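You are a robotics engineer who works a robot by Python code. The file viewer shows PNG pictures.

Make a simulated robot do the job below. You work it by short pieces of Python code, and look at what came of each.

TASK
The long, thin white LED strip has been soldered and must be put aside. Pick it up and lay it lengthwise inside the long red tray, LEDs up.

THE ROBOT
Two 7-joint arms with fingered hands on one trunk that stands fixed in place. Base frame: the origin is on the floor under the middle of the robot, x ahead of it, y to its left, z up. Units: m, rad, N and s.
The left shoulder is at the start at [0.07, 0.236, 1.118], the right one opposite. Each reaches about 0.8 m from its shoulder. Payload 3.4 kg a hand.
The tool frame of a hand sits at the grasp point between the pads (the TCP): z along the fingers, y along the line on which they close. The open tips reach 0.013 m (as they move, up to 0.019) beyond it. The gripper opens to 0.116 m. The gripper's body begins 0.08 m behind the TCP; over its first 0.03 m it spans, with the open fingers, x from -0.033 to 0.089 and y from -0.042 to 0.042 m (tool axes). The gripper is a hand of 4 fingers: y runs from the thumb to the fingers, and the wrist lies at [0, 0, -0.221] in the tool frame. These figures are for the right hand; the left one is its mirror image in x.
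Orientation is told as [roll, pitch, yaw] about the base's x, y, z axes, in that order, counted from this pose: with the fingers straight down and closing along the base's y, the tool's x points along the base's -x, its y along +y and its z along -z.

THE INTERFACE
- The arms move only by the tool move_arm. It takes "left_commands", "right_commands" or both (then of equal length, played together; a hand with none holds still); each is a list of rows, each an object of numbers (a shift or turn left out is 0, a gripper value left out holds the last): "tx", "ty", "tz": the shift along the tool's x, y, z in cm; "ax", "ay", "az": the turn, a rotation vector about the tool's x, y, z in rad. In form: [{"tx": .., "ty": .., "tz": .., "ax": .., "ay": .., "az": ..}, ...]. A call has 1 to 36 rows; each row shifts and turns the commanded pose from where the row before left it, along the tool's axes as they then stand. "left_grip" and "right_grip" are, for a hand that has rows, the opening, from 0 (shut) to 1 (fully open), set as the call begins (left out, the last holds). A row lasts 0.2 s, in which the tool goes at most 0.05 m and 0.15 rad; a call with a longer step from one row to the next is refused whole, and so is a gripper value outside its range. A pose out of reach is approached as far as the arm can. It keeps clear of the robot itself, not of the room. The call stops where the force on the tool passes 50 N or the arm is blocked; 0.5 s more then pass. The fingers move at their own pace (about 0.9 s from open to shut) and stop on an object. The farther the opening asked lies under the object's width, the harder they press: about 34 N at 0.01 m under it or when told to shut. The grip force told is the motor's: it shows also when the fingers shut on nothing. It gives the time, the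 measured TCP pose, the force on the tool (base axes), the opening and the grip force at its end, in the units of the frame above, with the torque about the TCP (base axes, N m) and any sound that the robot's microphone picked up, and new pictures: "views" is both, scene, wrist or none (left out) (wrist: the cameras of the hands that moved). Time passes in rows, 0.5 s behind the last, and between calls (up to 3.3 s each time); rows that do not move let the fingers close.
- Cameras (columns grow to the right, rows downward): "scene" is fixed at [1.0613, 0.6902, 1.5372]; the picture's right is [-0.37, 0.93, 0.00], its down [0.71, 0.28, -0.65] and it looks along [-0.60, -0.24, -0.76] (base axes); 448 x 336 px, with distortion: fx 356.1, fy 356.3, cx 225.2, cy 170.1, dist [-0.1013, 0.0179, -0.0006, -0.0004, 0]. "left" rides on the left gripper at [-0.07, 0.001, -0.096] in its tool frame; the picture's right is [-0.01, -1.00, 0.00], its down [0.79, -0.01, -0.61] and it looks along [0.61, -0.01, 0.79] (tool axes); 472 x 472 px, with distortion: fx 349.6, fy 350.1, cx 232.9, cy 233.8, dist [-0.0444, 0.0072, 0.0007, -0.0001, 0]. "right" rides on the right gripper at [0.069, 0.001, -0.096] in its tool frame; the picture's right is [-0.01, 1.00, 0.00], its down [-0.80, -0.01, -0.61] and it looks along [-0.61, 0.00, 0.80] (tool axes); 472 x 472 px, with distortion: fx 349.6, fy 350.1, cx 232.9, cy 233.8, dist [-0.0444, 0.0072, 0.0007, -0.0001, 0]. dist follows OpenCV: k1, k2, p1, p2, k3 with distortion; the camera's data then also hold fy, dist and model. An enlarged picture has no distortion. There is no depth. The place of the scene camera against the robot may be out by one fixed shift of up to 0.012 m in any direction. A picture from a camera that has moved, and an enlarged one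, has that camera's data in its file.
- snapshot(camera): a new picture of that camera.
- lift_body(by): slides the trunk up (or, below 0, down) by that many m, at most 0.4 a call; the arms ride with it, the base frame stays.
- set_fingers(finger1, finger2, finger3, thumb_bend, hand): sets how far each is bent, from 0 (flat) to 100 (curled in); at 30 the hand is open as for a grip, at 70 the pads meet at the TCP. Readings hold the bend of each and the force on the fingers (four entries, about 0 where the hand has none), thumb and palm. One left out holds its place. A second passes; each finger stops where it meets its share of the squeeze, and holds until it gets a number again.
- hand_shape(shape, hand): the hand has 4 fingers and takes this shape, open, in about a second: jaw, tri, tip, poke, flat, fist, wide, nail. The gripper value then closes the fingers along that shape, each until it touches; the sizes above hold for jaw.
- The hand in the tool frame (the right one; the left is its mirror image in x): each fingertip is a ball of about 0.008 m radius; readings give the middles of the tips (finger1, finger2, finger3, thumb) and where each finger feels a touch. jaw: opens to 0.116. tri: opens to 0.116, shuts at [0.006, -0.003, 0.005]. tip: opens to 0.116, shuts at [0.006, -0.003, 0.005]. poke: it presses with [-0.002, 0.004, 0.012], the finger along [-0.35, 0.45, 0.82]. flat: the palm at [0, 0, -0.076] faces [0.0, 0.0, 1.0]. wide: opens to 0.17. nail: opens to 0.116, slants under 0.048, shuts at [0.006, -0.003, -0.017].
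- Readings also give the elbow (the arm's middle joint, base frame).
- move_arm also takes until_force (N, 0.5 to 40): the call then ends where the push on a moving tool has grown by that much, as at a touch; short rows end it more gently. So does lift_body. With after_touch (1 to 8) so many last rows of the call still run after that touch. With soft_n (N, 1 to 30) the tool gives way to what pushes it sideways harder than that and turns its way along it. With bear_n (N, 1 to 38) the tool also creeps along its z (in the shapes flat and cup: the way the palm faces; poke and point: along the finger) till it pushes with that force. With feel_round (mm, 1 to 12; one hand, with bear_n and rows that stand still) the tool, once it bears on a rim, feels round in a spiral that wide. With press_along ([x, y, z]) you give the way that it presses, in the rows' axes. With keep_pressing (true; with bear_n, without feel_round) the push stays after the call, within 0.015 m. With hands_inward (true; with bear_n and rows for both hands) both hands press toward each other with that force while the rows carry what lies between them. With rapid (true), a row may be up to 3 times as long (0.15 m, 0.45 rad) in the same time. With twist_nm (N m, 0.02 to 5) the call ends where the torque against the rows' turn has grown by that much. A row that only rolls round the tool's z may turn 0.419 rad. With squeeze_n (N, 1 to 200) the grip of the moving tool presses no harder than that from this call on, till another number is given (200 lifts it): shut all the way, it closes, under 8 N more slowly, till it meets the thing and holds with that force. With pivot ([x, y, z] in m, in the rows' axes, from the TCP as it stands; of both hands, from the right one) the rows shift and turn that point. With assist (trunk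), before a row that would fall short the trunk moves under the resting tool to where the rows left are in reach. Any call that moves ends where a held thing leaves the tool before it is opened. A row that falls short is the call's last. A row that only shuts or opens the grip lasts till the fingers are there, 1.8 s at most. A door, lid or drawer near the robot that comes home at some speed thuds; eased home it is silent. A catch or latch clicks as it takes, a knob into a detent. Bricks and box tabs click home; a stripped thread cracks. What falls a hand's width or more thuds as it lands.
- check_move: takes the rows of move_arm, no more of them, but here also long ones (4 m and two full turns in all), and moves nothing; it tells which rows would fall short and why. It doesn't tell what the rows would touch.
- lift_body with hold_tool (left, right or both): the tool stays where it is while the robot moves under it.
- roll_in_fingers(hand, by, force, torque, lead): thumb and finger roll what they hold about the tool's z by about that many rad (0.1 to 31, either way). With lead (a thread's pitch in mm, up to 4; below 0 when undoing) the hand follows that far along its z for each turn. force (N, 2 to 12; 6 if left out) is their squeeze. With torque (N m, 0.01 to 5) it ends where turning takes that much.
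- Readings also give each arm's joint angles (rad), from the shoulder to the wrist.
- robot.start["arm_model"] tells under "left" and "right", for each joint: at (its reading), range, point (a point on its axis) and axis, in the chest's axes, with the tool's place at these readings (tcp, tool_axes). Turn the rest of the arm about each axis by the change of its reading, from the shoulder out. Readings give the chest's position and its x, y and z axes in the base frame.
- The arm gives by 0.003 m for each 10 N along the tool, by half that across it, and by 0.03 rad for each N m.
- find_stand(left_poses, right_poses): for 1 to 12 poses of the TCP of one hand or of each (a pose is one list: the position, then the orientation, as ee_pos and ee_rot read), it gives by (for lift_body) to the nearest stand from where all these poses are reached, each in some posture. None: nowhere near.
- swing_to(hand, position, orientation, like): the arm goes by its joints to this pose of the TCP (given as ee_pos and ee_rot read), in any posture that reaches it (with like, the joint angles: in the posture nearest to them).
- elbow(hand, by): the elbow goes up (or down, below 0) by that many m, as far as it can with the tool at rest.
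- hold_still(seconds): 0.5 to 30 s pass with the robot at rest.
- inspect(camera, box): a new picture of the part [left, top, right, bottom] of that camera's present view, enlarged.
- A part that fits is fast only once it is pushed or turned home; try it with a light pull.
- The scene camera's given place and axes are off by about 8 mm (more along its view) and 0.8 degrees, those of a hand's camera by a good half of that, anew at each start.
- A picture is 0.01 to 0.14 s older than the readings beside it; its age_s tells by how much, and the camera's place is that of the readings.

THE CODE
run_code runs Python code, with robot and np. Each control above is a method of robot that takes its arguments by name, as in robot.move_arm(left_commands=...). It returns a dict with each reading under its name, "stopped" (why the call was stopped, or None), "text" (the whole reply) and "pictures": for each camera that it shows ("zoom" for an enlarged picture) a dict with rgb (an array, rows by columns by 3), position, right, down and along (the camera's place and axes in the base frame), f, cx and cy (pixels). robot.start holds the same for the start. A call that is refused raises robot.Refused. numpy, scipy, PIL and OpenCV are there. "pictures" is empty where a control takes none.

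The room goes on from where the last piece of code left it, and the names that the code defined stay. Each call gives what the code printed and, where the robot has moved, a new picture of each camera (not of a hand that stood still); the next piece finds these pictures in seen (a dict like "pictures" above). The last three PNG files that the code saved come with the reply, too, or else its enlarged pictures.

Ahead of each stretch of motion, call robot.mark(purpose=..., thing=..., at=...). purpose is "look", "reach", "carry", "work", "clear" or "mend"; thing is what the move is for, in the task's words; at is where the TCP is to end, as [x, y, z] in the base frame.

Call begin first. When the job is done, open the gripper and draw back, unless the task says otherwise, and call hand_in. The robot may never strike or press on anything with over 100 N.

Request:
begin()

```text
The code runs in /workdir/runs/start0.
time_s: 0.0
left_ee_pos: [0.331, 0.3583, 0.9868]
left_ee_rot: [-0.003, 0.002, 0.002]
left_contact_force: [-0.8, -0.5, -0.1]
left_ft_torque: [0.01, 0.01, 0.0]
left_gripper_width: 0.1161
left_grip_force: 0.1
left_shape: jaw
left_bend: [30.0, 30.0, 30.0, 30.0]
left_finger forces: [0.0, 0.0, 0.0, 0.0, 0.1, 0.1]
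left_fingertips: [[-0.0194, 0.066, 0.0046], [0.0184, 0.0671, 0.0054], [0.0189, -0.0659, 0.0052], [-0.0191, -0.0667, 0.0053]]
left_joint angles: [0.742, 1.714, -0.457, 2.258, -1.304, 1.726, -0.944]
left_elbow: [0.0726, 0.5061, 1.1555]
right_ee_pos: [0.4692, 0.075, 1.0272]
right_ee_rot: [-0.001, 0.0, 0.001]
right_contact_force: [-0.9, 0.7, -0.1]
right_ft_torque: [0.0, -0.02, 0.04]
right_gripper_width: 0.116
right_grip_force: 0.1
right_shape: jaw
right_bend: [30.0, 30.0, 30.0, 30.0]
right_finger forces: [0.0, 0.0, 0.0, 0.0, 0.0, 0.1]
right_fingertips: [[0.0192, 0.0662, 0.0048], [-0.0189, 0.0662, 0.0053], [-0.0189, -0.0663, 0.0052], [0.0188, -0.0663, 0.0048]]
right_joint angles: [1.728, -0.065, -1.335, 1.122, -1.525, 1.84, 2.784]
right_elbow: [0.3363, -0.1896, 1.1679]
trunk travel left (down, up): [-0.625, 0.315]
chest position: [0.0027, 0.0014, 1.1181]
chest axes: [[1.0, 0.0, -0.0023], [0.0, 1.0, -0.0018], [0.0023, 0.0018, 1.0]]
at 0 s; pictures: scene, right, left
```

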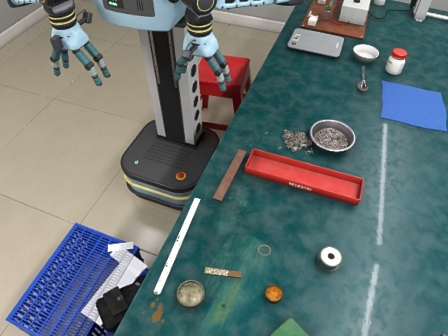

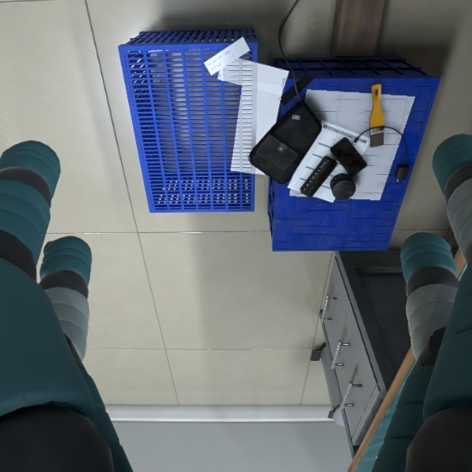

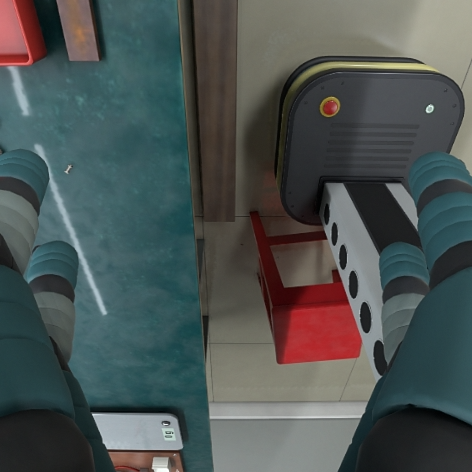

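```python
import json
print(robot.start.keys())
for k,v in robot.start['pictures'].items():
    print(k,{a:(b if a!='rgb' else b.shape) for a,b in v.items()})
print(robot.start['arm_model'])
r=robot.inspect(camera='scene',box=[130,180,250,310])
print(r['text'])
z1=r['pictures']['zoom']
print({a:(b if a!='rgb' else b.shape) for a,b in z1.items()})
r=robot.inspect(camera='scene',box=[200,110,380,245])
z2=r['pictures']['zoom']
r=robot.inspect(camera='scene',box=[0,0,448,336])
z3=r['pictures']['zoom']
```

```text
dict_keys(['stopped', 'text', 'time_s', 'left_ee_pos', 'left_ee_rot', 'left_contact_force', 'left_ft_torque', 'left_gripper_width', 'left_grip_force', 'left_shape', 'left_bend', 'left_finger forces', 'left_fingertips', 'left_joint angles', 'left_elbow', 'right_ee_pos', 'right_ee_rot', 'right_contact_force', 'right_ft_torque', 'right_gripper_width', 'right_grip_force', 'right_shape', 'right_bend', 'right_finger forces', 'right_fingertips', 'right_joint angles', 'right_elbow', 'trunk travel left (down, up)', 'chest position', 'chest axes', 'pictures', 'arm_model'])
scene {'position': array([1.0613, 0.6902, 1.5372]), 'right': array([-0.3677,  0.9299,  0.    ]), 'down': array([ 0.7104,  0.2809, -0.6453]), 'along': array([-0.6001, -0.2373, -0.7639]), 'f': 356.1, 'cx': 225.2, 'cy': 170.1, 'fy': 356.3, 'dist': array([-0.1013,  0.0179, -0.0006, -0.0004,  0.    ]), 'model': 'radial', 'age_s': 0.025, 'rgb': (336, 448, 3)}
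right {'position': array([0.3986, 0.0753, 1.1221]), 'right': array([9.e-03, 1.e+00, 6.e-04]), 'down': array([ 0.795 , -0.0075,  0.6065]), 'along': array([ 0.6066, -0.005 , -0.7951]), 'f': 349.6, 'cx': 232.9, 'cy': 233.8, 'fy': 350.1, 'dist': array([-0.0444,  0.0072,  0.0007, -0.0001,  0.    ]), 'model': 'radial', 'age_s': 0.022, 'rgb': (472, 472, 3)}
left {'position': array([0.4002, 0.3572, 1.0827]), 'right': array([ 1.02e-02, -1.00e+00,  9.00e-04]), 'down': array([-0.7941, -0.0075,  0.6077]), 'along': array([-0.6076, -0.0069, -0.7941]), 'f': 349.6, 'cx': 232.9, 'cy': 233.8, 'fy': 350.1, 'dist': array([-0.0444,  0.0072,  0.0007, -0.0001,  0.    ]), 'model': 'radial', 'age_s': 0.045, 'rgb': (472, 472, 3)}
{'left': {'at': [0.74246, 1.71322, -0.4564, 2.25881, -1.30289, 1.72526, -0.94352], 'range': [[-1.15192, 2.96706], [-0.40143, 2.56563], [-2.56563, 2.56563], [0.03491, 2.51327], [-2.86234, 2.86234], [-2.00713, 2.00713], [-3.00197, 3.00197]], 'point': [[0.0674, 0.1672, 0.0005], [0.0674, 0.2341, 0.0007], [0.0595, 0.3153, 0.0094], [0.0685, 0.5066, 0.0379], [0.1614, 0.4733, 0.0606], [0.3264, 0.3535, 0.0925], [0.3266, 0.3536, 0.0375]], 'axis': [[0.0, -1.0, -0.0018], [0.7353, -0.0012, 0.6777], [0.0962, -0.9897, -0.1061], [0.2781, 0.1291, -0.9518], [-0.7994, 0.5805, -0.1548], [0.5871, 0.8095, 0.0033], [-0.0027, -0.0021, 1.0]], 'slides': [False, False, False, False, False, False, False], 'tcp': [0.327, 0.3539, -0.1289], 'tool_axes': [[-1.0, 0.0002, -0.0027], [0.0002, 1.0, 0.0021], [0.0027, 0.0021, -1.0]]}, 'right': {'at': [1.72857, -0.06493, -1.33448, 1.12242, -1.52489, 1.84028, 2.7831], 'range': [[-1.15192, 2.96706], [-0.40143, 2.56563], [-2.56563, 2.56563], [0.03491, 2.51327], [-2.86234, 2.86234], [-2.00713, 2.00713], [-3.00197, 3.00197]], 'point': [[0.0674, -0.1712, -0.0001], [0.0674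, -0.2381, -0.0002], [0.1483, -0.2328, 0.0129], [0.334, -0.1926, 0.0497], [0.3935, -0.1154, 0.0773], [0.463, 0.0708, 0.1329], [0.4633, 0.0709, 0.0779]], 'axis': [[0.0, -1.0, -0.0018], [0.1593, 0.0017, -0.9872], [0.9851, 0.0647, 0.1591], [-0.1399, -0.2354, 0.9618], [0.3372, 0.902, 0.2697], [-0.9364, 0.3509, -0.0027], [0.0038, 0.0025, -1.0]], 'slides': [False, False, False, False, False, False, False], 'tcp': [0.4639, 0.0713, -0.0885], 'tool_axes': [[-1.0, 0.0, -0.0038], [0.0, 1.0, 0.0025], [0.0038, 0.0025, -1.0]]}}
2.50 times; it has an f, cx and cy of its own
{'position': array([1.0613, 0.6902, 1.5372]), 'right': array([-0.3677,  0.9299,  0.    ]), 'down': array([ 0.7104,  0.2809, -0.6453]), 'along': array([-0.6001, -0.2373, -0.7639]), 'f': 889.2, 'cx': 314.1, 'cy': -24.8, 'age_s': 0.025, 'rgb': (333, 448, 3)}
at 0 s; pictures: 002_zoom.png, 003_zoom.png, 004_zoom.png
```

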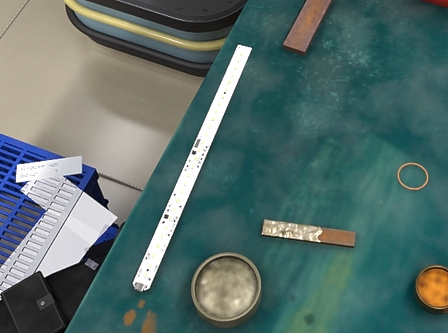

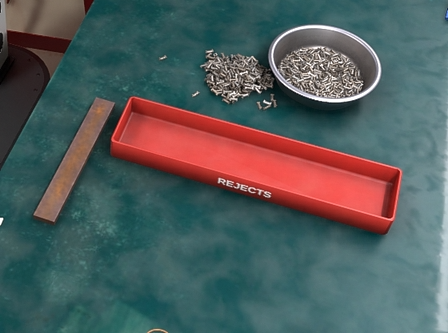

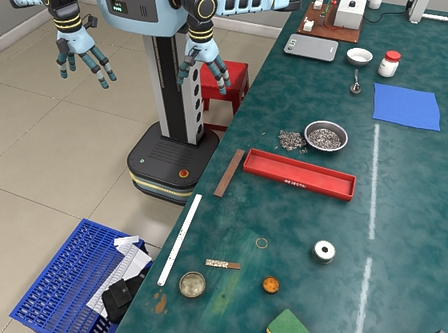

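```python
from PIL import Image
import cv2
def zoom(cam,box,name=None,up=2):
    p=robot.inspect(camera=cam,box=box)['pictures']['zoom']
    if name:
        im=Image.fromarray(p['rgb']); im=im.resize((im.width*up,im.height*up),Image.LANCZOS); im.save(name)
    return p
za=zoom('scene',[150,190,220,245],'a.png')
zb=zoom('scene',[135,245,205,300],'b.png')
zc=zoom('left',[0,0,130,200],'c.png')
for z in (za,zb,zc): print(z['f'],z['cx'],z['cy'],z['rgb'].shape)
```

```text
2129.8 466.3 -119.1 (333, 448, 3)
2068.0 550.1 -437.2 (333, 448, 3)
790.7 567.3 548.6 (472, 472, 3)
at 0 s; pictures: a.png, b.png, c.png
```

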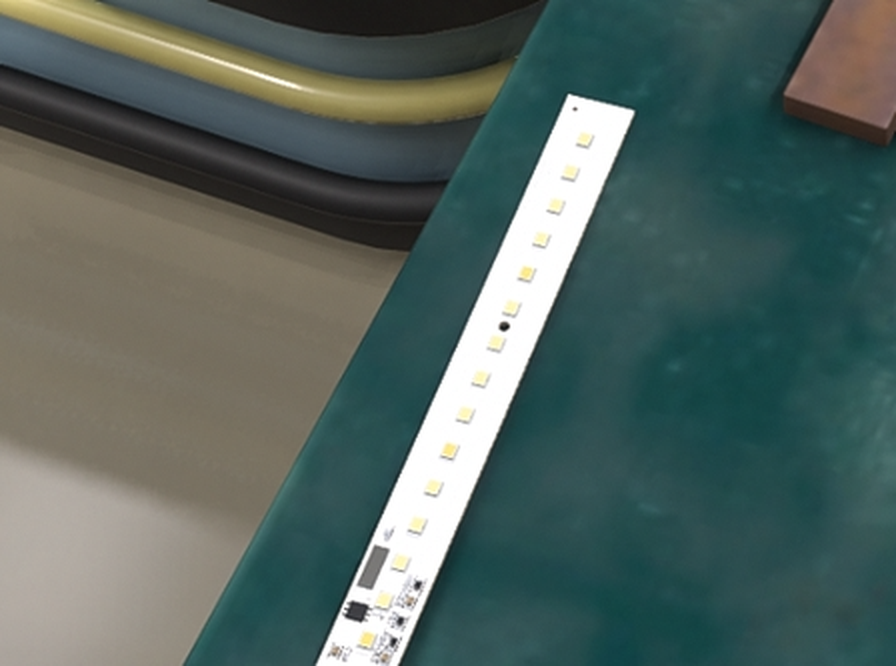

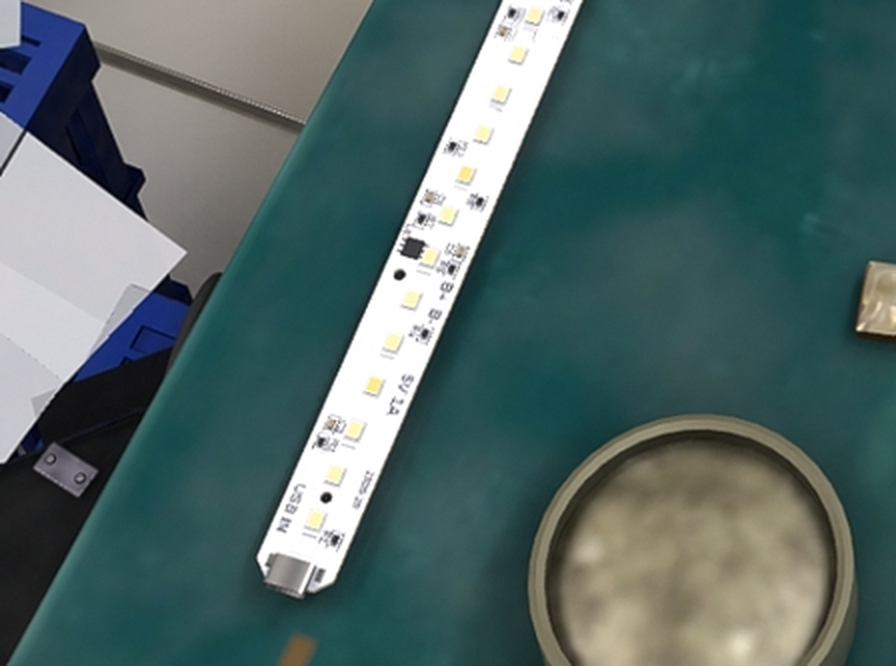

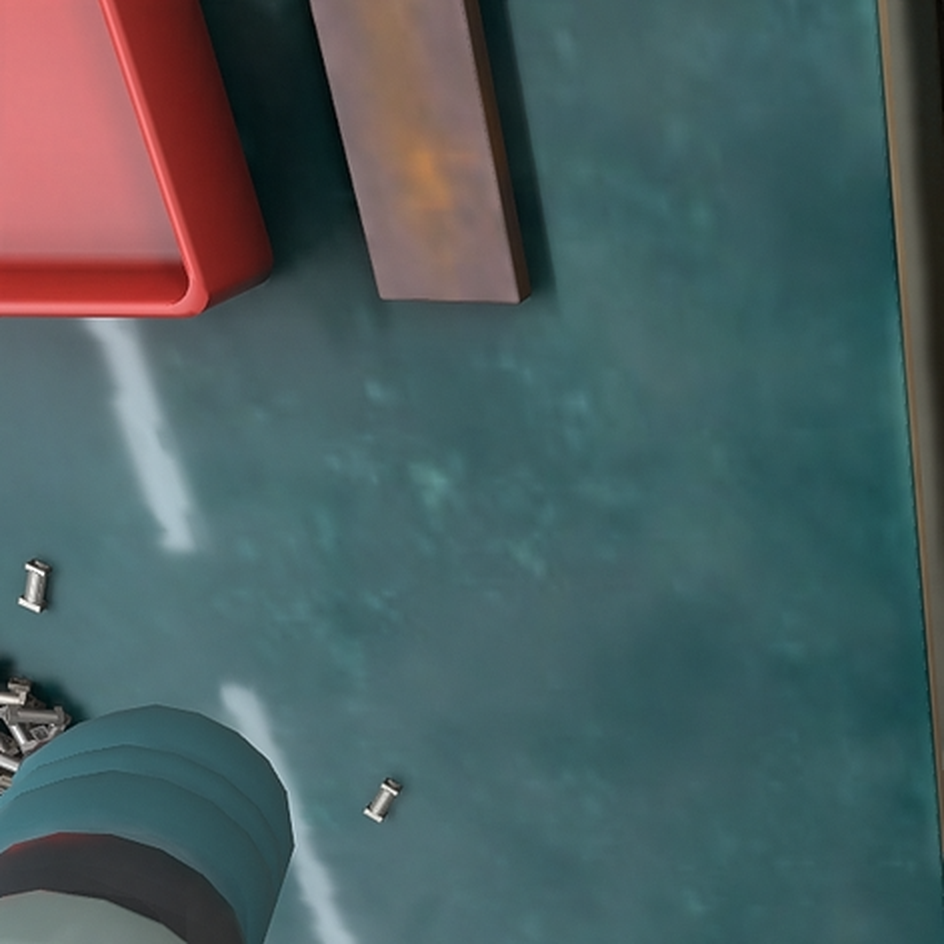

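```python
zd=zoom('scene',[225,125,295,180],'d.png')
ze=zoom('scene',[310,160,380,215],'e.png')
zf=zoom('left',[60,380,220,472],'f.png')
for z in (zd,ze,zf): print(z['f'],z['cx'],z['cy'],z['rgb'].shape)
```

```text
2146.7 12.9 273.0 (333, 448, 3)
2109.9 -497.8 60.6 (333, 448, 3)
1000.8 509.1 -246.4 (472, 472, 3)
at 0 s; pictures: d.png, e.png, f.png
```

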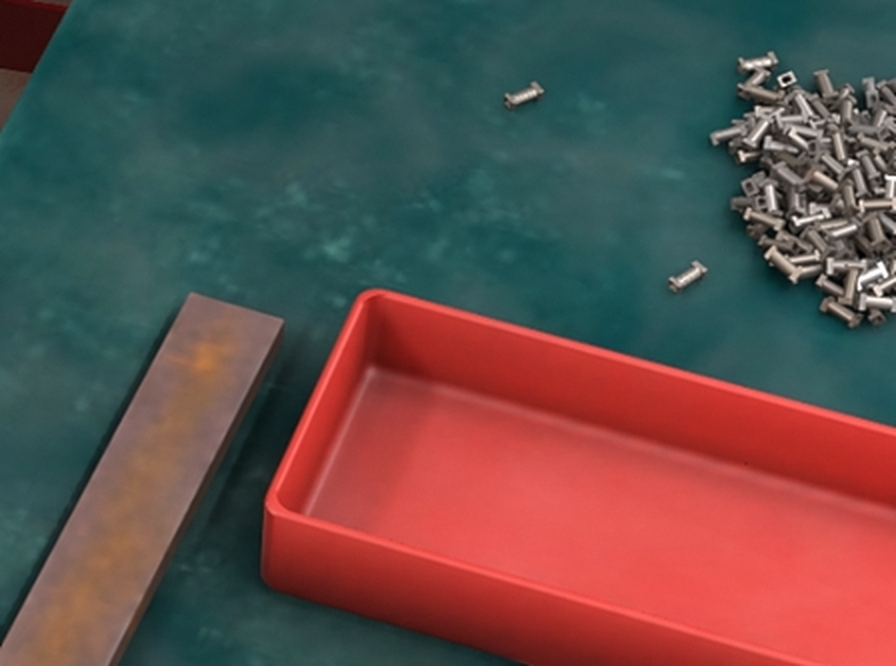

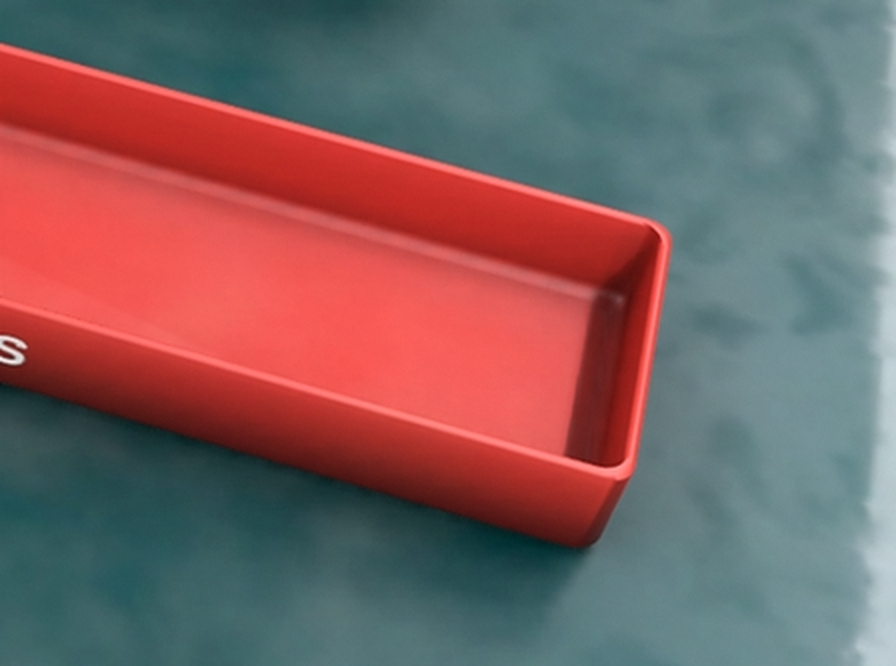

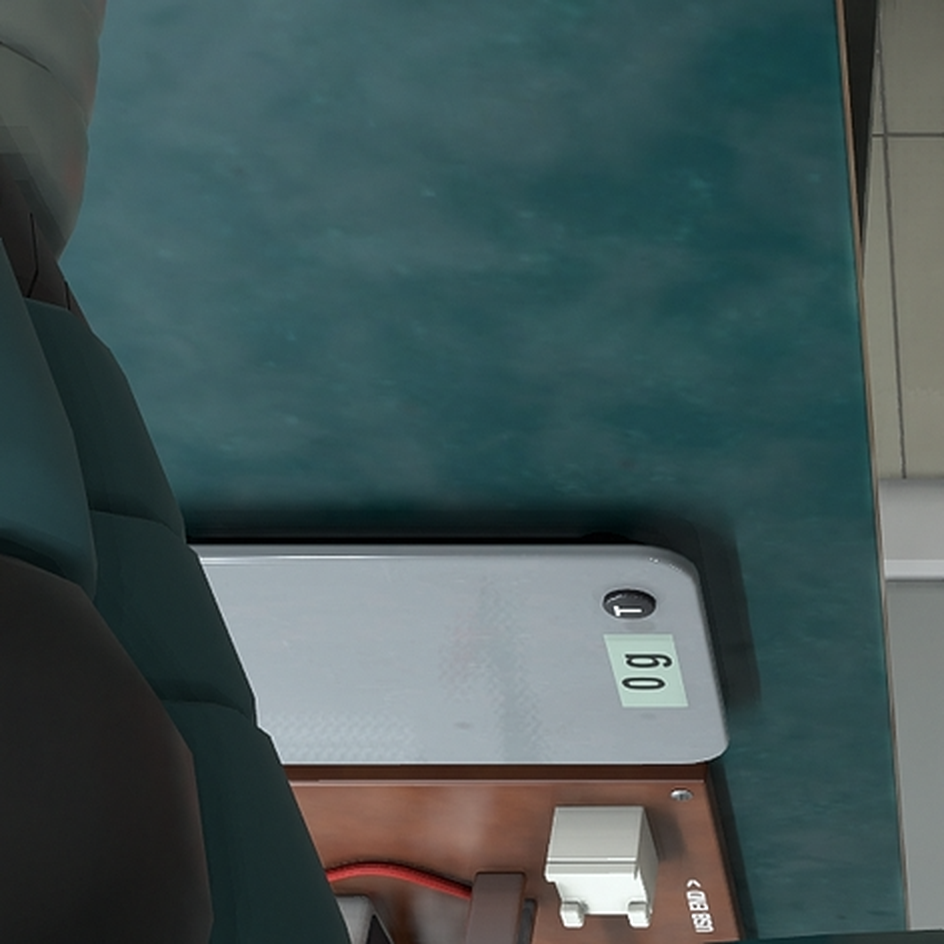

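```python
def ray(p,u,v,up=2):
    u=(u+0.5)/up-0.5; v=(v+0.5)/up-0.5
    if 'dist' in p and p.get('dist') is not None:
        K=np.array([[p['f'],0,p['cx']],[0,p['fy'],p['cy']],[0,0,1]])
        x,y=cv2.undistortPoints(np.array([[[u,v]]],float),K,np.array(p['dist']))[0,0]
    else:
        x=(u-p['cx'])/p['f']; y=(v-p['cy'])/p['f']
    d=p['along']+x*p['right']+y*p['down']
    return np.array(p['position']),d/np.linalg.norm(d)
def tri(*rs):
    A=np.zeros((3,3));b=np.zeros(3)
    for o,d in rs:
        M=np.eye(3)-np.outer(d,d);A+=M;b+=M@o
    X=np.linalg.solve(A,b)
    return X,[np.linalg.norm(np.cross(X-o,d)) for o,d in rs]
def onz(r,z):
    o,d=r; return o+d*(z-o[2])/d[2]
np.set_printoptions(precision=4,suppress=True)
for n,a,b in [('riv1',(523,95),(382,800)),('riv2',(687,276),(35,585)),('bar1',(191,293),(520,302)),('bar2',(284,320),(381,298)),('tray',(370,293),(198,308)),('green',(335,247),(432,483))]:
    print(n,tri(ray(zd,*a),ray(zc,*b)))
```

```text
riv1 (array([0.2463, 0.516 , 0.7599]), [np.float64(0.010952191476439272), np.float64(0.010952191476439485)])
riv2 (array([0.2927, 0.5739, 0.7583]), [np.float64(0.010753680450062674), np.float64(0.010753680450062579)])
bar1 (array([0.3453, 0.4622, 0.7572]), [np.float64(0.011257786208113466), np.float64(0.01125778620811336)])
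bar2 (array([0.3464, 0.487 , 0.7588]), [np.float64(0.011374240193967534), np.float64(0.011374240193967504)])
tray (array([0.3493, 0.5091, 0.7812]), [np.float64(0.011720327926243035), np.float64(0.011720327926242976)])
green (array([0.3123, 0.4887, 0.7538]), [np.float64(0.011370157292268297), np.float64(0.011370157292268368)])
at 0 s; pictures: none, as the robot has not moved
```

```python
from scipy.spatial.transform import Rotation as Rot
R0=np.array([[-1,0,0],[0,1,0],[0,0,-1.]])
def Rof(rpy): return Rot.from_euler('xyz',rpy).as_matrix()@R0
def rpyof(R): return Rot.from_matrix(R@R0.T).as_euler('xyz')
def proj(p,X,up=2):
    d=np.array(X)-p['position']; z=d@p['along']
    x=d@p['right']/z;y=d@p['down']/z
    if p.get('dist') is not None:
        k=p['dist'];r2=x*x+y*y;s=1+k[0]*r2+k[1]*r2*r2
        x,y=x*s+2*k[2]*x*y+k[3]*(r2+2*x*x),y*s+k[2]*(r2+2*y*y)+2*k[3]*x*y
    u=p['f']*x+p['cx'];v=p.get('fy',p['f'])*y+p['cy']
    return np.array([(u+.5)*up-.5,(v+.5)*up-.5])
S=robot.start
from PIL import ImageDraw
zg=zoom('scene',[165,30,245,100]); zh=zoom('scene',[40,25,120,95])
tipsW={}
for z,h,n in((zg,'left','g.png'),(zh,'right','h.png')):
    im=Image.fromarray(z['rgb']);im=im.resize((im.width*2,im.height*2),Image.LANCZOS);d=ImageDraw.Draw(im)
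    R=Rof(S[h+'_ee_rot']);tipsW[h]=[]
    for t in S[h+'_fingertips']:
        X=np.array(S[h+'_ee_pos'])+R@np.array(t);u,v=proj(z,X);print(h,X,u,v);tipsW[h].append(X)
        r=0.008*z['f']*2/((X-z['position'])@z['along'])
        d.ellipse([u-r,v-r,u+r,v+r],outline='red')
    im.save(n)
for zt in (0.75,0.76):
    print(zt)
    for n,z,a in [('s1',za,(568,94)),('s2',za,(635,111)),('s3',zb,(256,558)),('s4',zb,(336,580)),('usb',zb,(284,596))]:
        print(n,onz(ray(z,*a),zt))
    for n,z,a in [('t1',zd,(370,290)),('t2',zd,(266,507)),('t3',ze,(670,226)),('t4',ze,(630,478))]:
        print(n,onz(ray(z,*a),zt+0.027))
    for n,z,a in [('b2',zd,(264,582)),('b4',ze,(593,547))]:
        print(n,onz(ray(z,*a),zt))
```

```text
left [0.3503 0.4243 0.982 ] 688.7502862143228 518.8333989324636
left [0.3125 0.4253 0.9812] 739.53077891893 446.91985871796703
left [0.3122 0.2923 0.9818] 317.18485766827985 346.3669148208651
left [0.3502 0.2916 0.9817] 258.7150803093845 416.7288784746504
right [0.4499 0.1412 1.0223] 763.3646630470417 432.13138299279524
right [0.488  0.1412 1.0218] 686.7517990494821 507.7857712934774
right [0.4882 0.0087 1.0221] 294.16511728524006 406.3993169395708
right [0.4505 0.0087 1.0225] 377.01852073401733 336.7889684768005
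0.75
s1 [0.565  0.4048 0.75  ]
s2 [0.5637 0.4209 0.75  ]
s3 [0.8388 0.4271 0.75  ]
s4 [0.8369 0.4435 0.75  ]
usb [0.8433 0.4357 0.75  ]
t1 [0.357  0.5019 0.777 ]
t2 [0.4323 0.5017 0.777 ]
t3 [0.352  0.8233 0.777 ]
t4 [0.428  0.8245 0.777 ]
b2 [0.4324 0.5024 0.75  ]
b4 [0.428  0.8241 0.75  ]
0.76
s1 [0.5713 0.4085 0.76  ]
s2 [0.5701 0.4243 0.76  ]
s3 [0.8416 0.4305 0.76  ]
s4 [0.8398 0.4466 0.76  ]
usb [0.8461 0.4389 0.76  ]
t1 [0.3663 0.5044 0.787 ]
t2 [0.4406 0.5042 0.787 ]
t3 [0.3613 0.8216 0.787 ]
t4 [0.4364 0.8227 0.787 ]
b2 [0.4404 0.5048 0.76  ]
b4 [0.436  0.8224 0.76  ]
at 0 s; pictures: g.png, h.png
```

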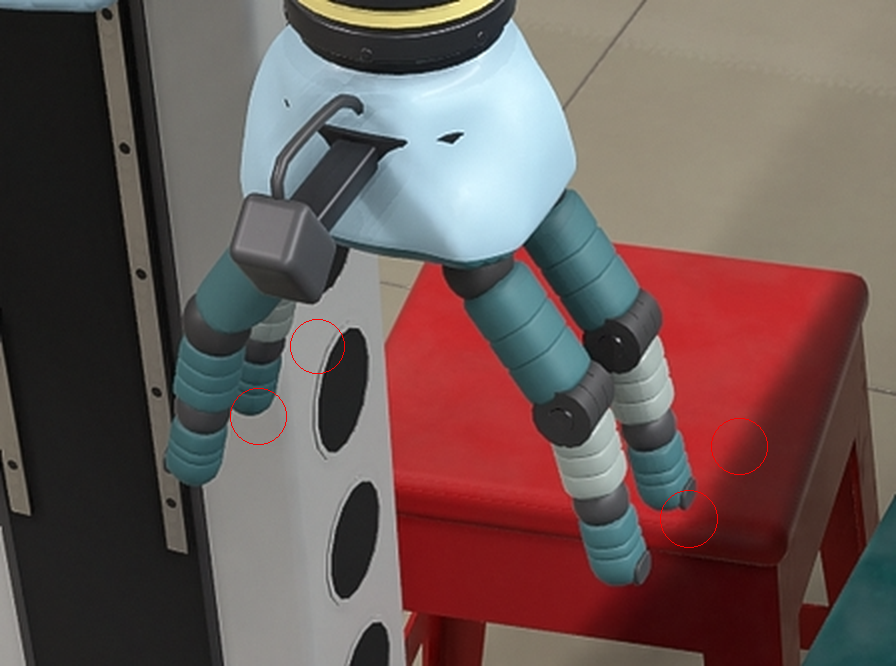

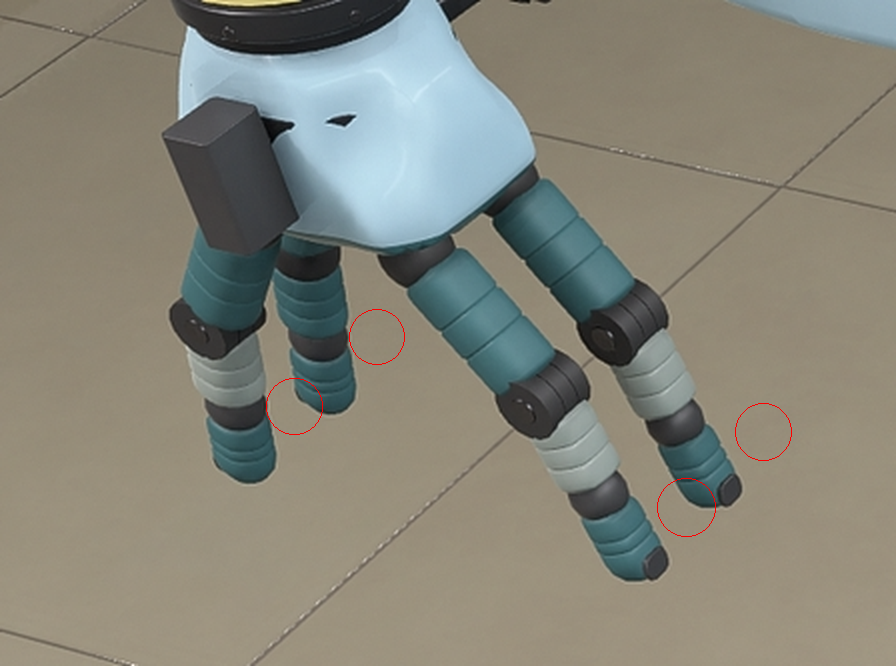

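```python
zl=zoom('left',[0,130,160,290]); zr=zoom('left',[312,130,472,290])
for z,n in((zl,'g.png'),(zr,'h.png')):
    im=Image.fromarray(z['rgb']);im=im.resize((im.width*2,im.height*2),Image.LANCZOS);d=ImageDraw.Draw(im)
    for X in tipsW['left']:
        u,v=proj(z,X);print(X,u,v)
        r=0.008*z['f']*2/((X-z['position'])@z['along'])
        d.ellipse([u-r,v-r,u+r,v+r],outline='red')
    im.save(n)
from scipy.optimize import least_squares
def adj(p,e):
    q=dict(p);Rr=Rot.from_rotvec(e[3:6]).as_matrix()
    q['position']=p['position']+e[:3]
    for k in('right','down','along'):q[k]=Rr@p[k]
    return q
tipobs=[(zg,tipsW['left'][i],o) for i,o in enumerate([(617,557),(665,483),(254,388),(193,459)])]+[(zh,tipsW['right'][i],o) for i,o in enumerate([(710,478),(637,552),(245,454),(326,385)])]
sh=[((523,95),(382,800),0.002),((687,276),(35,585),0.002),((191,293),(520,302),None),((284,320),(381,298),None),((370,293),(198,308),None),((335,247),(432,483),0)]
def res(x):
    es,el,zt=x[:6],x[6:12],x[12];P=x[13:].reshape(-1,3);r=[]
    r+=list(es[:3]/0.009)+list(es[3:]/0.009)+list(el[:3]/0.003)+list(el[3:]/0.005)
    for z,X,o in tipobs: r+=list((proj(adj(z,es),X)-o)/4)
    for X,(a,b,h) in zip(P,sh):
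        r+=list((proj(adj(zd,es),X)-a)/3)+list((proj(adj(zc,el),X)-b)/3)
        if h is not None:r.append((X[2]-zt-h)/0.001)
    return np.array(r)
x0=np.r_[np.zeros(12),0.755,np.concatenate([tri(ray(zd,*a),ray(zc,*b))[0] for a,b,h in sh])]
s=least_squares(res,x0);x=s.x;print(x[:13],x[13:].reshape(-1,3),s.cost);print(s.fun)
print(np.sqrt(np.diag(np.linalg.inv(s.jac.T@s.jac)))[:13])
ES=x[:6];EL=x[6:12];zt=x[12]
for n,z,a in [('s1',za,(568,94)),('s2',za,(635,111)),('s3',zb,(256,558)),('s4',zb,(336,580)),('usb',zb,(284,596))]:
    print(n,onz(ray(adj(z,ES),*a),zt+.0015))
for n,z,a in [('t1',zd,(370,290)),('t2',zd,(266,507)),('t3',ze,(670,226)),('t4',ze,(630,478))]:
    print(n,onz(ray(adj(z,ES),*a),zt+0.027))
for n,z,a in [('b2',zd,(264,582)),('b4',ze,(593,547))]:
    print(n,onz(ray(adj(z,ES),*a),zt))
```

```text
[0.3503 0.4243 0.982 ] 130.31473383071648 211.35418441517197
[0.3125 0.4253 0.9812] 326.4955079015808 724.9180668426691
[0.3122 0.2923 0.9818] 2313.8618915180177 747.4932231150985
[0.3502 0.2916 0.9817] 2530.6061069931557 230.716616324112
[0.3503 0.4243 0.982 ] -1680.0801388371783 212.39831207611957
[0.3125 0.4253 0.9812] -1484.4099964737761 724.6254579991502
[0.3122 0.2923 0.9818] 497.78354441826116 747.1418542292249
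[0.3502 0.2916 0.9817] 713.9636043620791 231.71034622455983
[ 0.0025  0.0133  0.0137 -0.0006  0.0038 -0.0106  0.0005 -0.0009 -0.0001
 -0.0003  0.0008 -0.0012  0.7497] [[0.2319 0.528  0.7516]
 [0.2814 0.5871 0.7516]
 [0.3376 0.4708 0.7564]
 [0.3383 0.4963 0.7568]
 [0.3408 0.5193 0.7783]
 [0.3026 0.4986 0.7498]] 5.117152479458709
[ 0.2821  1.4784  1.5211 -0.0679  0.4276 -1.1739  0.1778 -0.2952 -0.0347
 -0.0676  0.1653 -0.2435  0.0615 -0.0925  0.6562  0.5281 -0.3794 -0.0598
  0.4011 -0.2859 -0.2231 -0.2003 -0.905   0.1737  0.1081  0.0327  0.3452
 -0.1281 -0.2398  0.0949 -0.1781  0.1784 -0.1035 -0.1294  0.057  -0.0908
  0.0978 -0.0624 -0.2925  0.1637 -0.1722  0.1746  0.0013 -0.0008  0.0007
 -0.0008  0.733  -0.5334  0.3971 -0.5027 -0.0192  0.2251  0.03    0.1116
  0.1659]
[0.0044 0.0046 0.0048 0.0041 0.0051 0.0045 0.0026 0.0021 0.0025 0.0046
 0.0045 0.0047 0.004 ]
s1 [0.5522 0.4177 0.7512]
s2 [0.5511 0.4341 0.7512]
s3 [0.8316 0.4378 0.7512]
s4 [0.8299 0.4545 0.7512]
usb [0.8363 0.4465 0.7512]
t1 [0.3389 0.5182 0.7767]
t2 [0.4161 0.5172 0.7767]
t3 [0.3374 0.8468 0.7767]
t4 [0.4154 0.847  0.7767]
b2 [0.4165 0.5181 0.7497]
b4 [0.4157 0.8465 0.7497]
at 0 s; pictures: g.png, h.png
```

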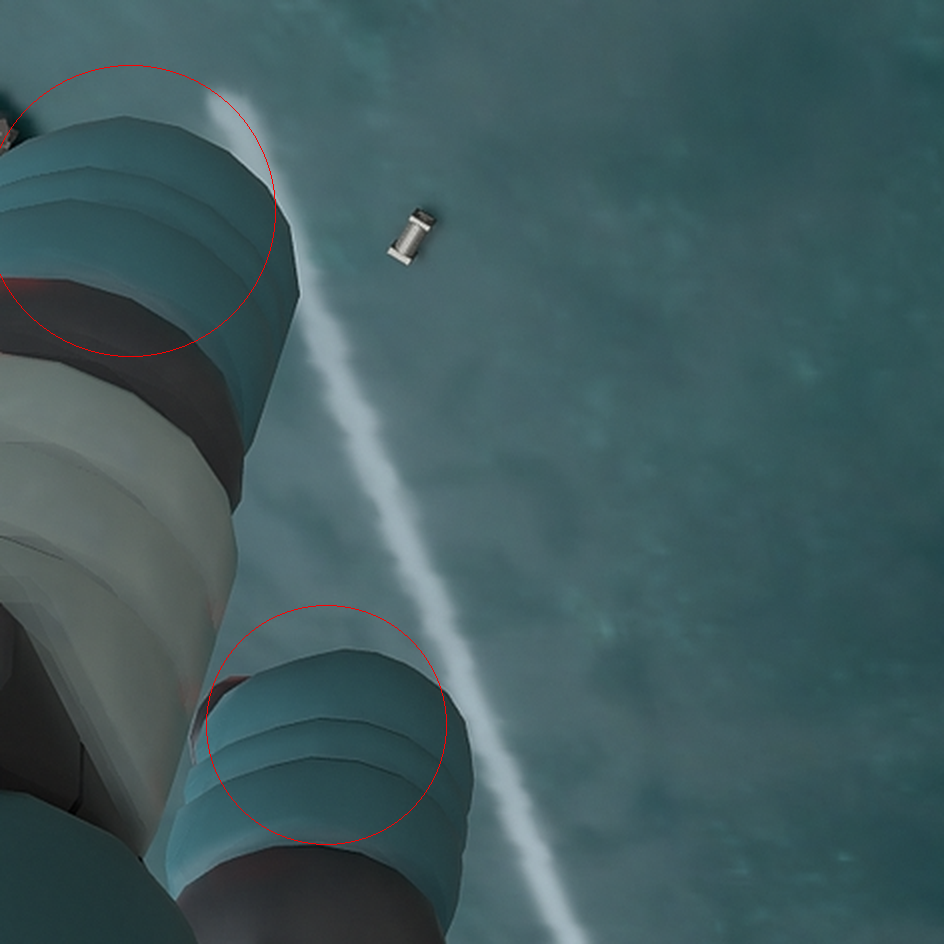

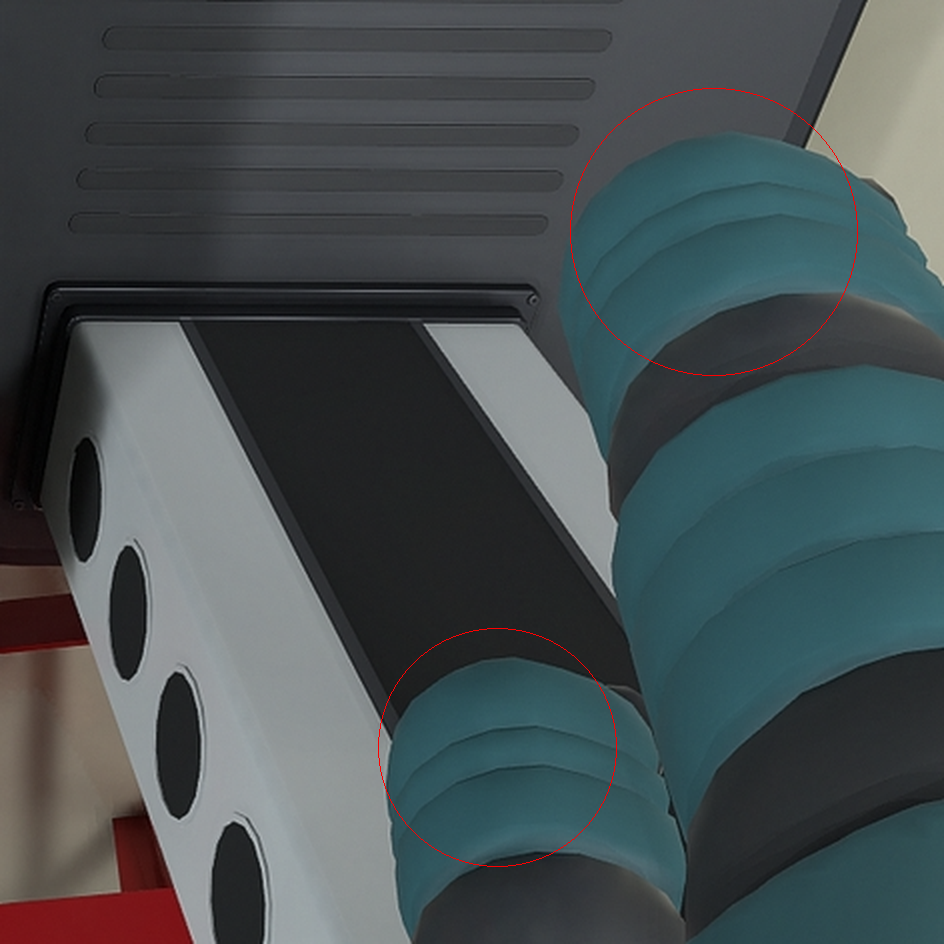

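```python
A=np.array([0.5517,0.4259]);B=np.array([0.8308,0.4462]);u=(B-A)/np.linalg.norm(B-A);yaw=np.arctan2(u[1],u[0]);print(np.degrees(yaw))
for lean in (0,5,10,15,20,25):
    for s_ in (0.03,0.05,0.07,0.09,0.11,0.13,0.145):
        P=A+u*s_
        r=robot.find_stand(left_poses=[[P[0],P[1],0.745,0,-np.radians(lean),yaw],[P[0],P[1],0.79,0,-np.radians(lean),yaw]])
        print(lean,s_,{k:v for k,v in r.items() if k in('by',)},r['text'][:100])
print(Rof([0,-0.3,0]))
```

```text
4.160013579957915
0 0.03 {'by': -0.1} by: -0.1
0 0.05 {'by': None} by: None
0 0.07 {'by': None} by: None
0 0.09 {'by': None} by: None
0 0.11 {'by': None} by: None
0 0.13 {'by': None} by: None
0 0.145 {'by': None} by: None
5 0.03 {'by': -0.1} by: -0.1
5 0.05 {'by': -0.1} by: -0.1
5 0.07 {'by': None} by: None
5 0.09 {'by': None} by: None
5 0.11 {'by': None} by: None
5 0.13 {'by': None} by: None
5 0.145 {'by': None} by: None
10 0.03 {'by': -0.1} by: -0.1
10 0.05 {'by': -0.1} by: -0.1
10 0.07 {'by': -0.1} by: -0.1
10 0.09 {'by': None} by: None
10 0.11 {'by': None} by: None
10 0.13 {'by': None} by: None
10 0.145 {'by': None} by: None
15 0.03 {'by': -0.1} by: -0.1
15 0.05 {'by': -0.1} by: -0.1
15 0.07 {'by': -0.1} by: -0.1
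15 0.09 {'by': None} by: None
15 0.11 {'by': None} by: None
15 0.13 {'by': None} by: None
15 0.145 {'by': None} by: None
20 0.03 {'by': -0.1} by: -0.1
20 0.05 {'by': -0.1} by: -0.1
20 0.07 {'by': -0.1} by: -0.1
20 0.09 {'by': -0.1} by: -0.1
20 0.11 {'by': None} by: None
20 0.13 {'by': None} by: None
20 0.145 {'by': None} by: None
25 0.03 {'by': -0.1} by: -0.1
25 0.05 {'by': -0.1} by: -0.1
25 0.07 {'by': -0.1} by: -0.1
25 0.09 {'by': -0.1} by: -0.1
25 0.11 {'by': -0.1} by: -0.1
25 0.13 {'by': None} by: None
25 0.145 {'by': None} by: None
[[-0.9553  0.      0.2955]
 [ 0.      1.      0.    ]
 [-0.2955  0.     -0.9553]]
at 0 s; pictures: scene
```

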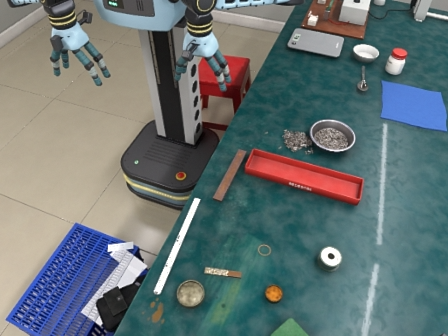

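```python
def show(r,keys=('stopped','time_s','left_ee_pos','left_ee_rot','left_contact_force','left_ft_torque','left_gripper_width','left_grip_force','left_finger forces','left_fingertips','left_joint angles','left_elbow','chest position')):
    for k in keys:
        if k in r: print(k,r[k])
robot.mark(purpose='reach',thing='white LED strip',at=[0.595,0.431,0.745])
r=robot.hand_shape(shape='nail',hand='left');print(r['text'])
zg2=zoom('scene',[165,30,245,100],'g.png')
```

```text
time_s: 0.9
left_ee_pos: [0.3312, 0.3588, 0.9869]
left_ee_rot: [-0.003, 0.004, 0.002]
left_contact_force: [0.3, 0.6, 0.8]
left_ft_torque: [-0.01, -0.04, 0.0]
left_gripper_width: 0.1161
left_grip_force: 0.1
left_shape: nail
left_bend: [30.0, 30.0, 30.0, 30.0]
left_finger forces: [0.0, 0.1, 0.0, 0.0, 0.0, 0.0]
left_fingertips: [[-0.0194, 0.066, 0.0046], [0.0184, 0.0671, 0.0054], [0.0189, -0.0659, 0.0052], [-0.0191, -0.0667, 0.0053]]
left_joint angles: [0.742, 1.712, -0.457, 2.257, -1.302, 1.726, -0.946]
left_elbow: [0.0726, 0.5061, 1.1555]
right_ee_pos: [0.4693, 0.0754, 1.0271]
right_ee_rot: [-0.001, 0.001, 0.001]
right_contact_force: [0.2, 0.6, -0.2]
right_ft_torque: [-0.01, -0.01, 0.05]
right_gripper_width: 0.116
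right_grip_force: 0.0
right_shape: jaw
right_bend: [30.0, 30.0, 30.0, 30.0]
right_finger forces: [0.0, 0.1, 0.0, 0.0, 0.0, 0.0]
right_fingertips: [[0.0192, 0.0662, 0.0048], [-0.0189, 0.0662, 0.0053], [-0.0189, -0.0663, 0.0052], [0.0188, -0.0663, 0.0048]]
right_joint angles: [1.73, -0.068, -1.335, 1.119, -1.525, 1.841, 2.782]
right_elbow: [0.3358, -0.1932, 1.1665]
trunk travel left (down, up): [-0.625, 0.315]
chest position: [0.0027, 0.0014, 1.1181]
chest axes: [[1.0, 0.0, -0.0023], [0.0, 1.0, -0.0018], [0.0023, 0.0018, 1.0]]
at 1 s; pictures: scene, g.png
```

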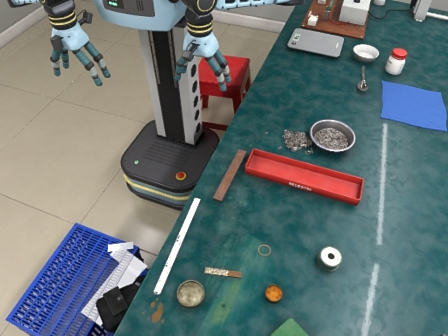

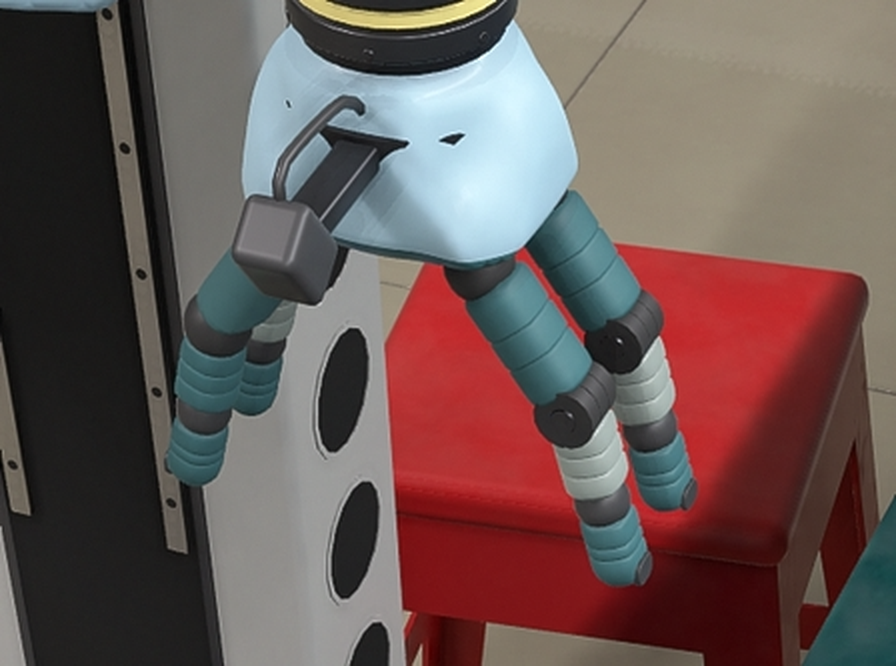

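```python
r=robot.lift_body(by=-0.14);show(r)
cur=r
def rows_to(p0,R0_,wps,step=0.04,astep=0.12):
    # wps: list of (pos,R[,n]); straight legs, rows in the tool's axes
    rows=[];p=np.array(p0,float);R=R0_.copy()
    for w in wps:
        p1=np.array(w[0],float);R1=w[1]
        rv=Rot.from_matrix(R.T@R1).as_rotvec()
        n=w[2] if len(w)>2 else max(1,int(np.ceil(max(np.linalg.norm(p1-p)/step,np.linalg.norm(rv)/astep))))
        dp=(p1-p)/n
        for i in range(n):
            t=R.T@dp*100;a=rv/n
            rows.append(dict(tx=float(t[0]),ty=float(t[1]),tz=float(t[2]),ax=float(a[0]),ay=float(a[1]),az=float(a[2])))
            R=R@Rot.from_rotvec(a).as_matrix()
        p=p1
    return rows
def pose(r): return np.array(r['left_ee_pos']),Rof(r['left_ee_rot'])
p,R=pose(cur)
for lean in (0,5,10):
  for s_ in (0.03,0.04,0.05,0.06,0.07,0.08,0.09,0.1):
    P=A+u*s_;Rg=Rof([0,-np.radians(lean),yaw])
    rows=rows_to(p,R,[([P[0],P[1],0.79],Rg,1),([P[0],P[1],0.738],Rg,1)])
    print(lean,s_,robot.check_move(left_commands=rows)['text'][:200].replace('\n',' | '))
```

```text
stopped None
time_s 3.2
left_ee_pos [0.3316, 0.357, 0.8481]
left_ee_rot [-0.005, 0.002, 0.002]
left_contact_force [0.1, 0.3, -0.4]
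left_ft_torque [-0.05, 0.0, -0.02]
left_gripper_width 0.1161
left_grip_force 0.0
left_finger forces [0.0, 0.1, 0.0, 0.0, 0.0, 0.1]
left_fingertips [[-0.0194, 0.066, 0.0046], [0.0184, 0.0671, 0.0054], [0.0189, -0.0659, 0.0052], [-0.0191, -0.0667, 0.0053]]
left_joint angles [0.744, 1.714, -0.454, 2.257, -1.3, 1.728, -0.946]
left_elbow [0.0703, 0.5089, 1.0157]
chest position [0.0026, 0.002, 0.9774]
0 0.03 every row is in reach | left fingertips at the last pose, as now bent (base frame): [[0.595, 0.495, 0.733], [0.557, 0.492, 0.733], [0.566, 0.36, 0.733], [0.604, 0.363, 0.733]]
0 0.04 every row is in reach | left fingertips at the last pose, as now bent (base frame): [[0.605, 0.495, 0.733], [0.567, 0.493, 0.733], [0.576, 0.361, 0.732], [0.614, 0.364, 0.733]]
0 0.05 every row is in reach | left fingertips at the last pose, as now bent (base frame): [[0.615, 0.496, 0.733], [0.577, 0.493, 0.733], [0.586, 0.362, 0.732], [0.624, 0.364, 0.733]]
0 0.06 every row is in reach | left fingertips at the last pose, as now bent (base frame): [[0.625, 0.497, 0.733], [0.587, 0.494, 0.733], [0.596, 0.362, 0.732], [0.634, 0.365, 0.733]]
0 0.07 left hand would fall short: row 1, 2 (row 1: the arm is stretched; short by 0.003 m and 0.0 rad; no clear posture reaches the last pose from here; it does with the tool turned by [0.192, -0.175, 0.0] 
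0 0.08 left hand would fall short: row 1, 2 (row 1: the arm is stretched; short by 0.013 m and 0.0 rad; no clear posture reaches the last pose from here; it does with the tool turned by [0.017, -0.262, 0.0] 
0 0.09 left hand would fall short: row 1, 2 (row 1: the arm is stretched; short by 0.023 m and 0.0 rad; no clear posture reaches the last pose from here; it does with the tool turned by [0.401, -0.349, 0.0] 
0 0.1 left hand would fall short: row 1, 2 (row 1: the arm is stretched; short by 0.033 m and 0.0 rad; no clear posture reaches the last pose from here; it does with the tool turned by [0.401, -0.349, 0.0] 
5 0.03 every row is in reach | left fingertips at the last pose, as now bent (base frame): [[0.595, 0.495, 0.735], [0.558, 0.492, 0.731], [0.567, 0.36, 0.731], [0.605, 0.363, 0.734]]
5 0.04 every row is in reach | left fingertips at the last pose, as now bent (base frame): [[0.605, 0.495, 0.735], [0.568, 0.493, 0.731], [0.577, 0.361, 0.731], [0.615, 0.364, 0.734]]
5 0.05 every row is in reach | left fingertips at the last pose, as now bent (base frame): [[0.615, 0.496, 0.735], [0.578, 0.493, 0.731], [0.587, 0.362, 0.731], [0.625, 0.364, 0.734]]
5 0.06 every row is in reach | left fingertips at the last pose, as now bent (base frame): [[0.625, 0.497, 0.735], [0.588, 0.494, 0.731], [0.597, 0.362, 0.731], [0.635, 0.365, 0.734]]
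5 0.07 every row is in reach | left fingertips at the last pose, as now bent (base frame): [[0.635, 0.498, 0.735], [0.598, 0.495, 0.731], [0.607, 0.363, 0.731], [0.645, 0.366, 0.734]]
5 0.08 every row is in reach | left fingertips at the last pose, as now bent (base frame): [[0.645, 0.498, 0.735], [0.608, 0.496, 0.732], [0.617, 0.364, 0.731], [0.655, 0.367, 0.734]]
5 0.09 left hand would fall short: row 1, 2 (row 1: the arm is stretched; short by 0.004 m and 0.0 rad; no clear posture reaches the last pose from here; it does with the tool turned by [0.192, -0.175, 0.017
5 0.1 left hand would fall short: row 1, 2 (row 1: the arm is stretched; short by 0.014 m and 0.0 rad; no clear posture reaches the last pose from here; it does with the tool turned by [0.401, -0.349, 0.035
10 0.03 every row is in reach | left fingertips at the last pose, as now bent (base frame): [[0.596, 0.495, 0.737], [0.558, 0.492, 0.73], [0.568, 0.36, 0.729], [0.605, 0.363, 0.736]]
10 0.04 every row is in reach | left fingertips at the last pose, as now bent (base frame): [[0.606, 0.495, 0.737], [0.568, 0.493, 0.73], [0.578, 0.361, 0.729], [0.615, 0.364, 0.736]]
10 0.05 every row is in reach | left fingertips at the last pose, as now bent (base frame): [[0.616, 0.496, 0.737], [0.578, 0.494, 0.73], [0.588, 0.362, 0.729], [0.625, 0.364, 0.736]]
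10 0.06 every row is in reach | left fingertips at the last pose, as now bent (base frame): [[0.626, 0.497, 0.737], [0.588, 0.494, 0.73], [0.598, 0.363, 0.729], [0.635, 0.365, 0.736]]
10 0.07 every row is in reach | left fingertips at the last pose, as now bent (base frame): [[0.636, 0.498, 0.736], [0.598, 0.495, 0.73], [0.608, 0.363, 0.729], [0.645, 0.366, 0.736]]
10 0.08 every row is in reach | left fingertips at the last pose, as now bent (base frame): [[0.646, 0.498, 0.737], [0.608, 0.496, 0.73], [0.618, 0.364, 0.729], [0.655, 0.367, 0.736]]
10 0.09 every row is in reach | left fingertips at the last pose, as now bent (base frame): [[0.655, 0.499, 0.737], [0.618, 0.496, 0.73], [0.627, 0.365, 0.729], [0.665, 0.367, 0.736]]
10 0.1 every row is in reach | left fingertips at the last pose, as now bent (base frame): [[0.665, 0.5, 0.737], [0.628, 0.497, 0.73], [0.637, 0.365, 0.729], [0.675, 0.368, 0.736]]
at 3 s; pictures: scene, right, left
```

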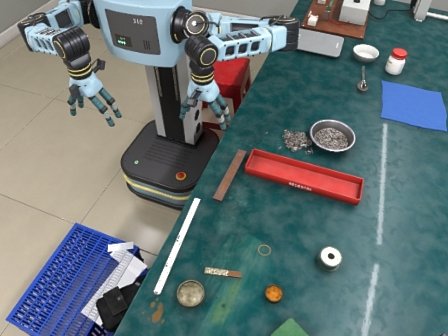

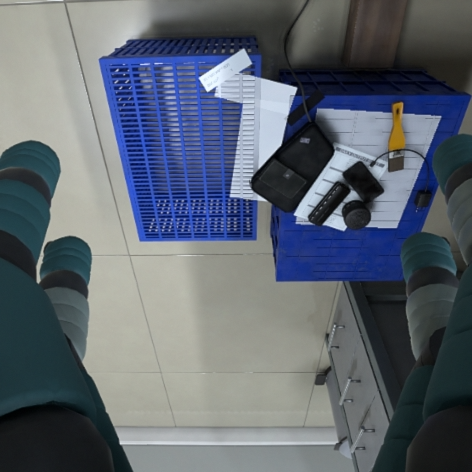

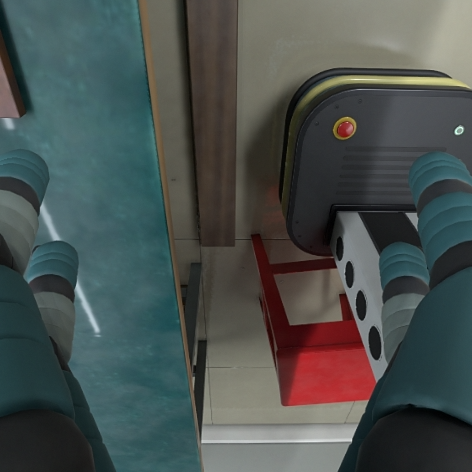

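```python
L0=robot.snapshot(camera='left')['pictures']['left']
P=A+u*0.055;Rg=Rof([0,0,yaw])
rows=rows_to(p,R,[([p[0]+0.02,p[1]+0.006,p[2]-0.001],R,1),([0.56,0.422,0.815],Rg,6),([0.595,0.430,0.798],Rg,1),([P[0],P[1]+0.002,0.785],Rg,1)])
print(robot.check_move(left_commands=rows)['text'])
robot.mark(purpose='reach',thing='white LED strip',at=[float(P[0]),float(P[1]),0.742])
r=robot.move_arm(left_commands=rows,left_grip=0.235,views='both');show(r);cur=r
L1=r['pictures']['left']
zi=zoom('scene',[160,160,240,235],'g.png')
zj=zoom('left',[116,60,356,300],'h.png')
```

```text
every row is in reach
left fingertips at the last pose, as now bent (base frame): [[0.62, 0.498, 0.78], [0.582, 0.495, 0.78], [0.591, 0.364, 0.78], [0.629, 0.366, 0.78]]
stopped None
time_s 5.7
left_ee_pos [0.6092, 0.4333, 0.7841]
left_ee_rot [0.003, 0.005, 0.068]
left_contact_force [0.7, -0.4, 0.4]
left_ft_torque [0.01, 0.0, -0.01]
left_gripper_width 0.0265
left_grip_force 0.1
left_finger forces [0.0, 0.0, 0.1, 0.1, 0.1, 0.0]
left_fingertips [[-0.0189, 0.0218, -0.0178], [0.0183, 0.0222, -0.0172], [0.0193, -0.0205, -0.0167], [-0.019, -0.0217, -0.017]]
left_joint angles [1.466, 0.604, -1.023, 0.555, -2.044, 1.744, -1.618]
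left_elbow [0.3067, 0.3708, 0.9663]
chest position [0.0035, 0.0016, 0.978]
at 6 s; pictures: scene, left, g.png, h.png
```

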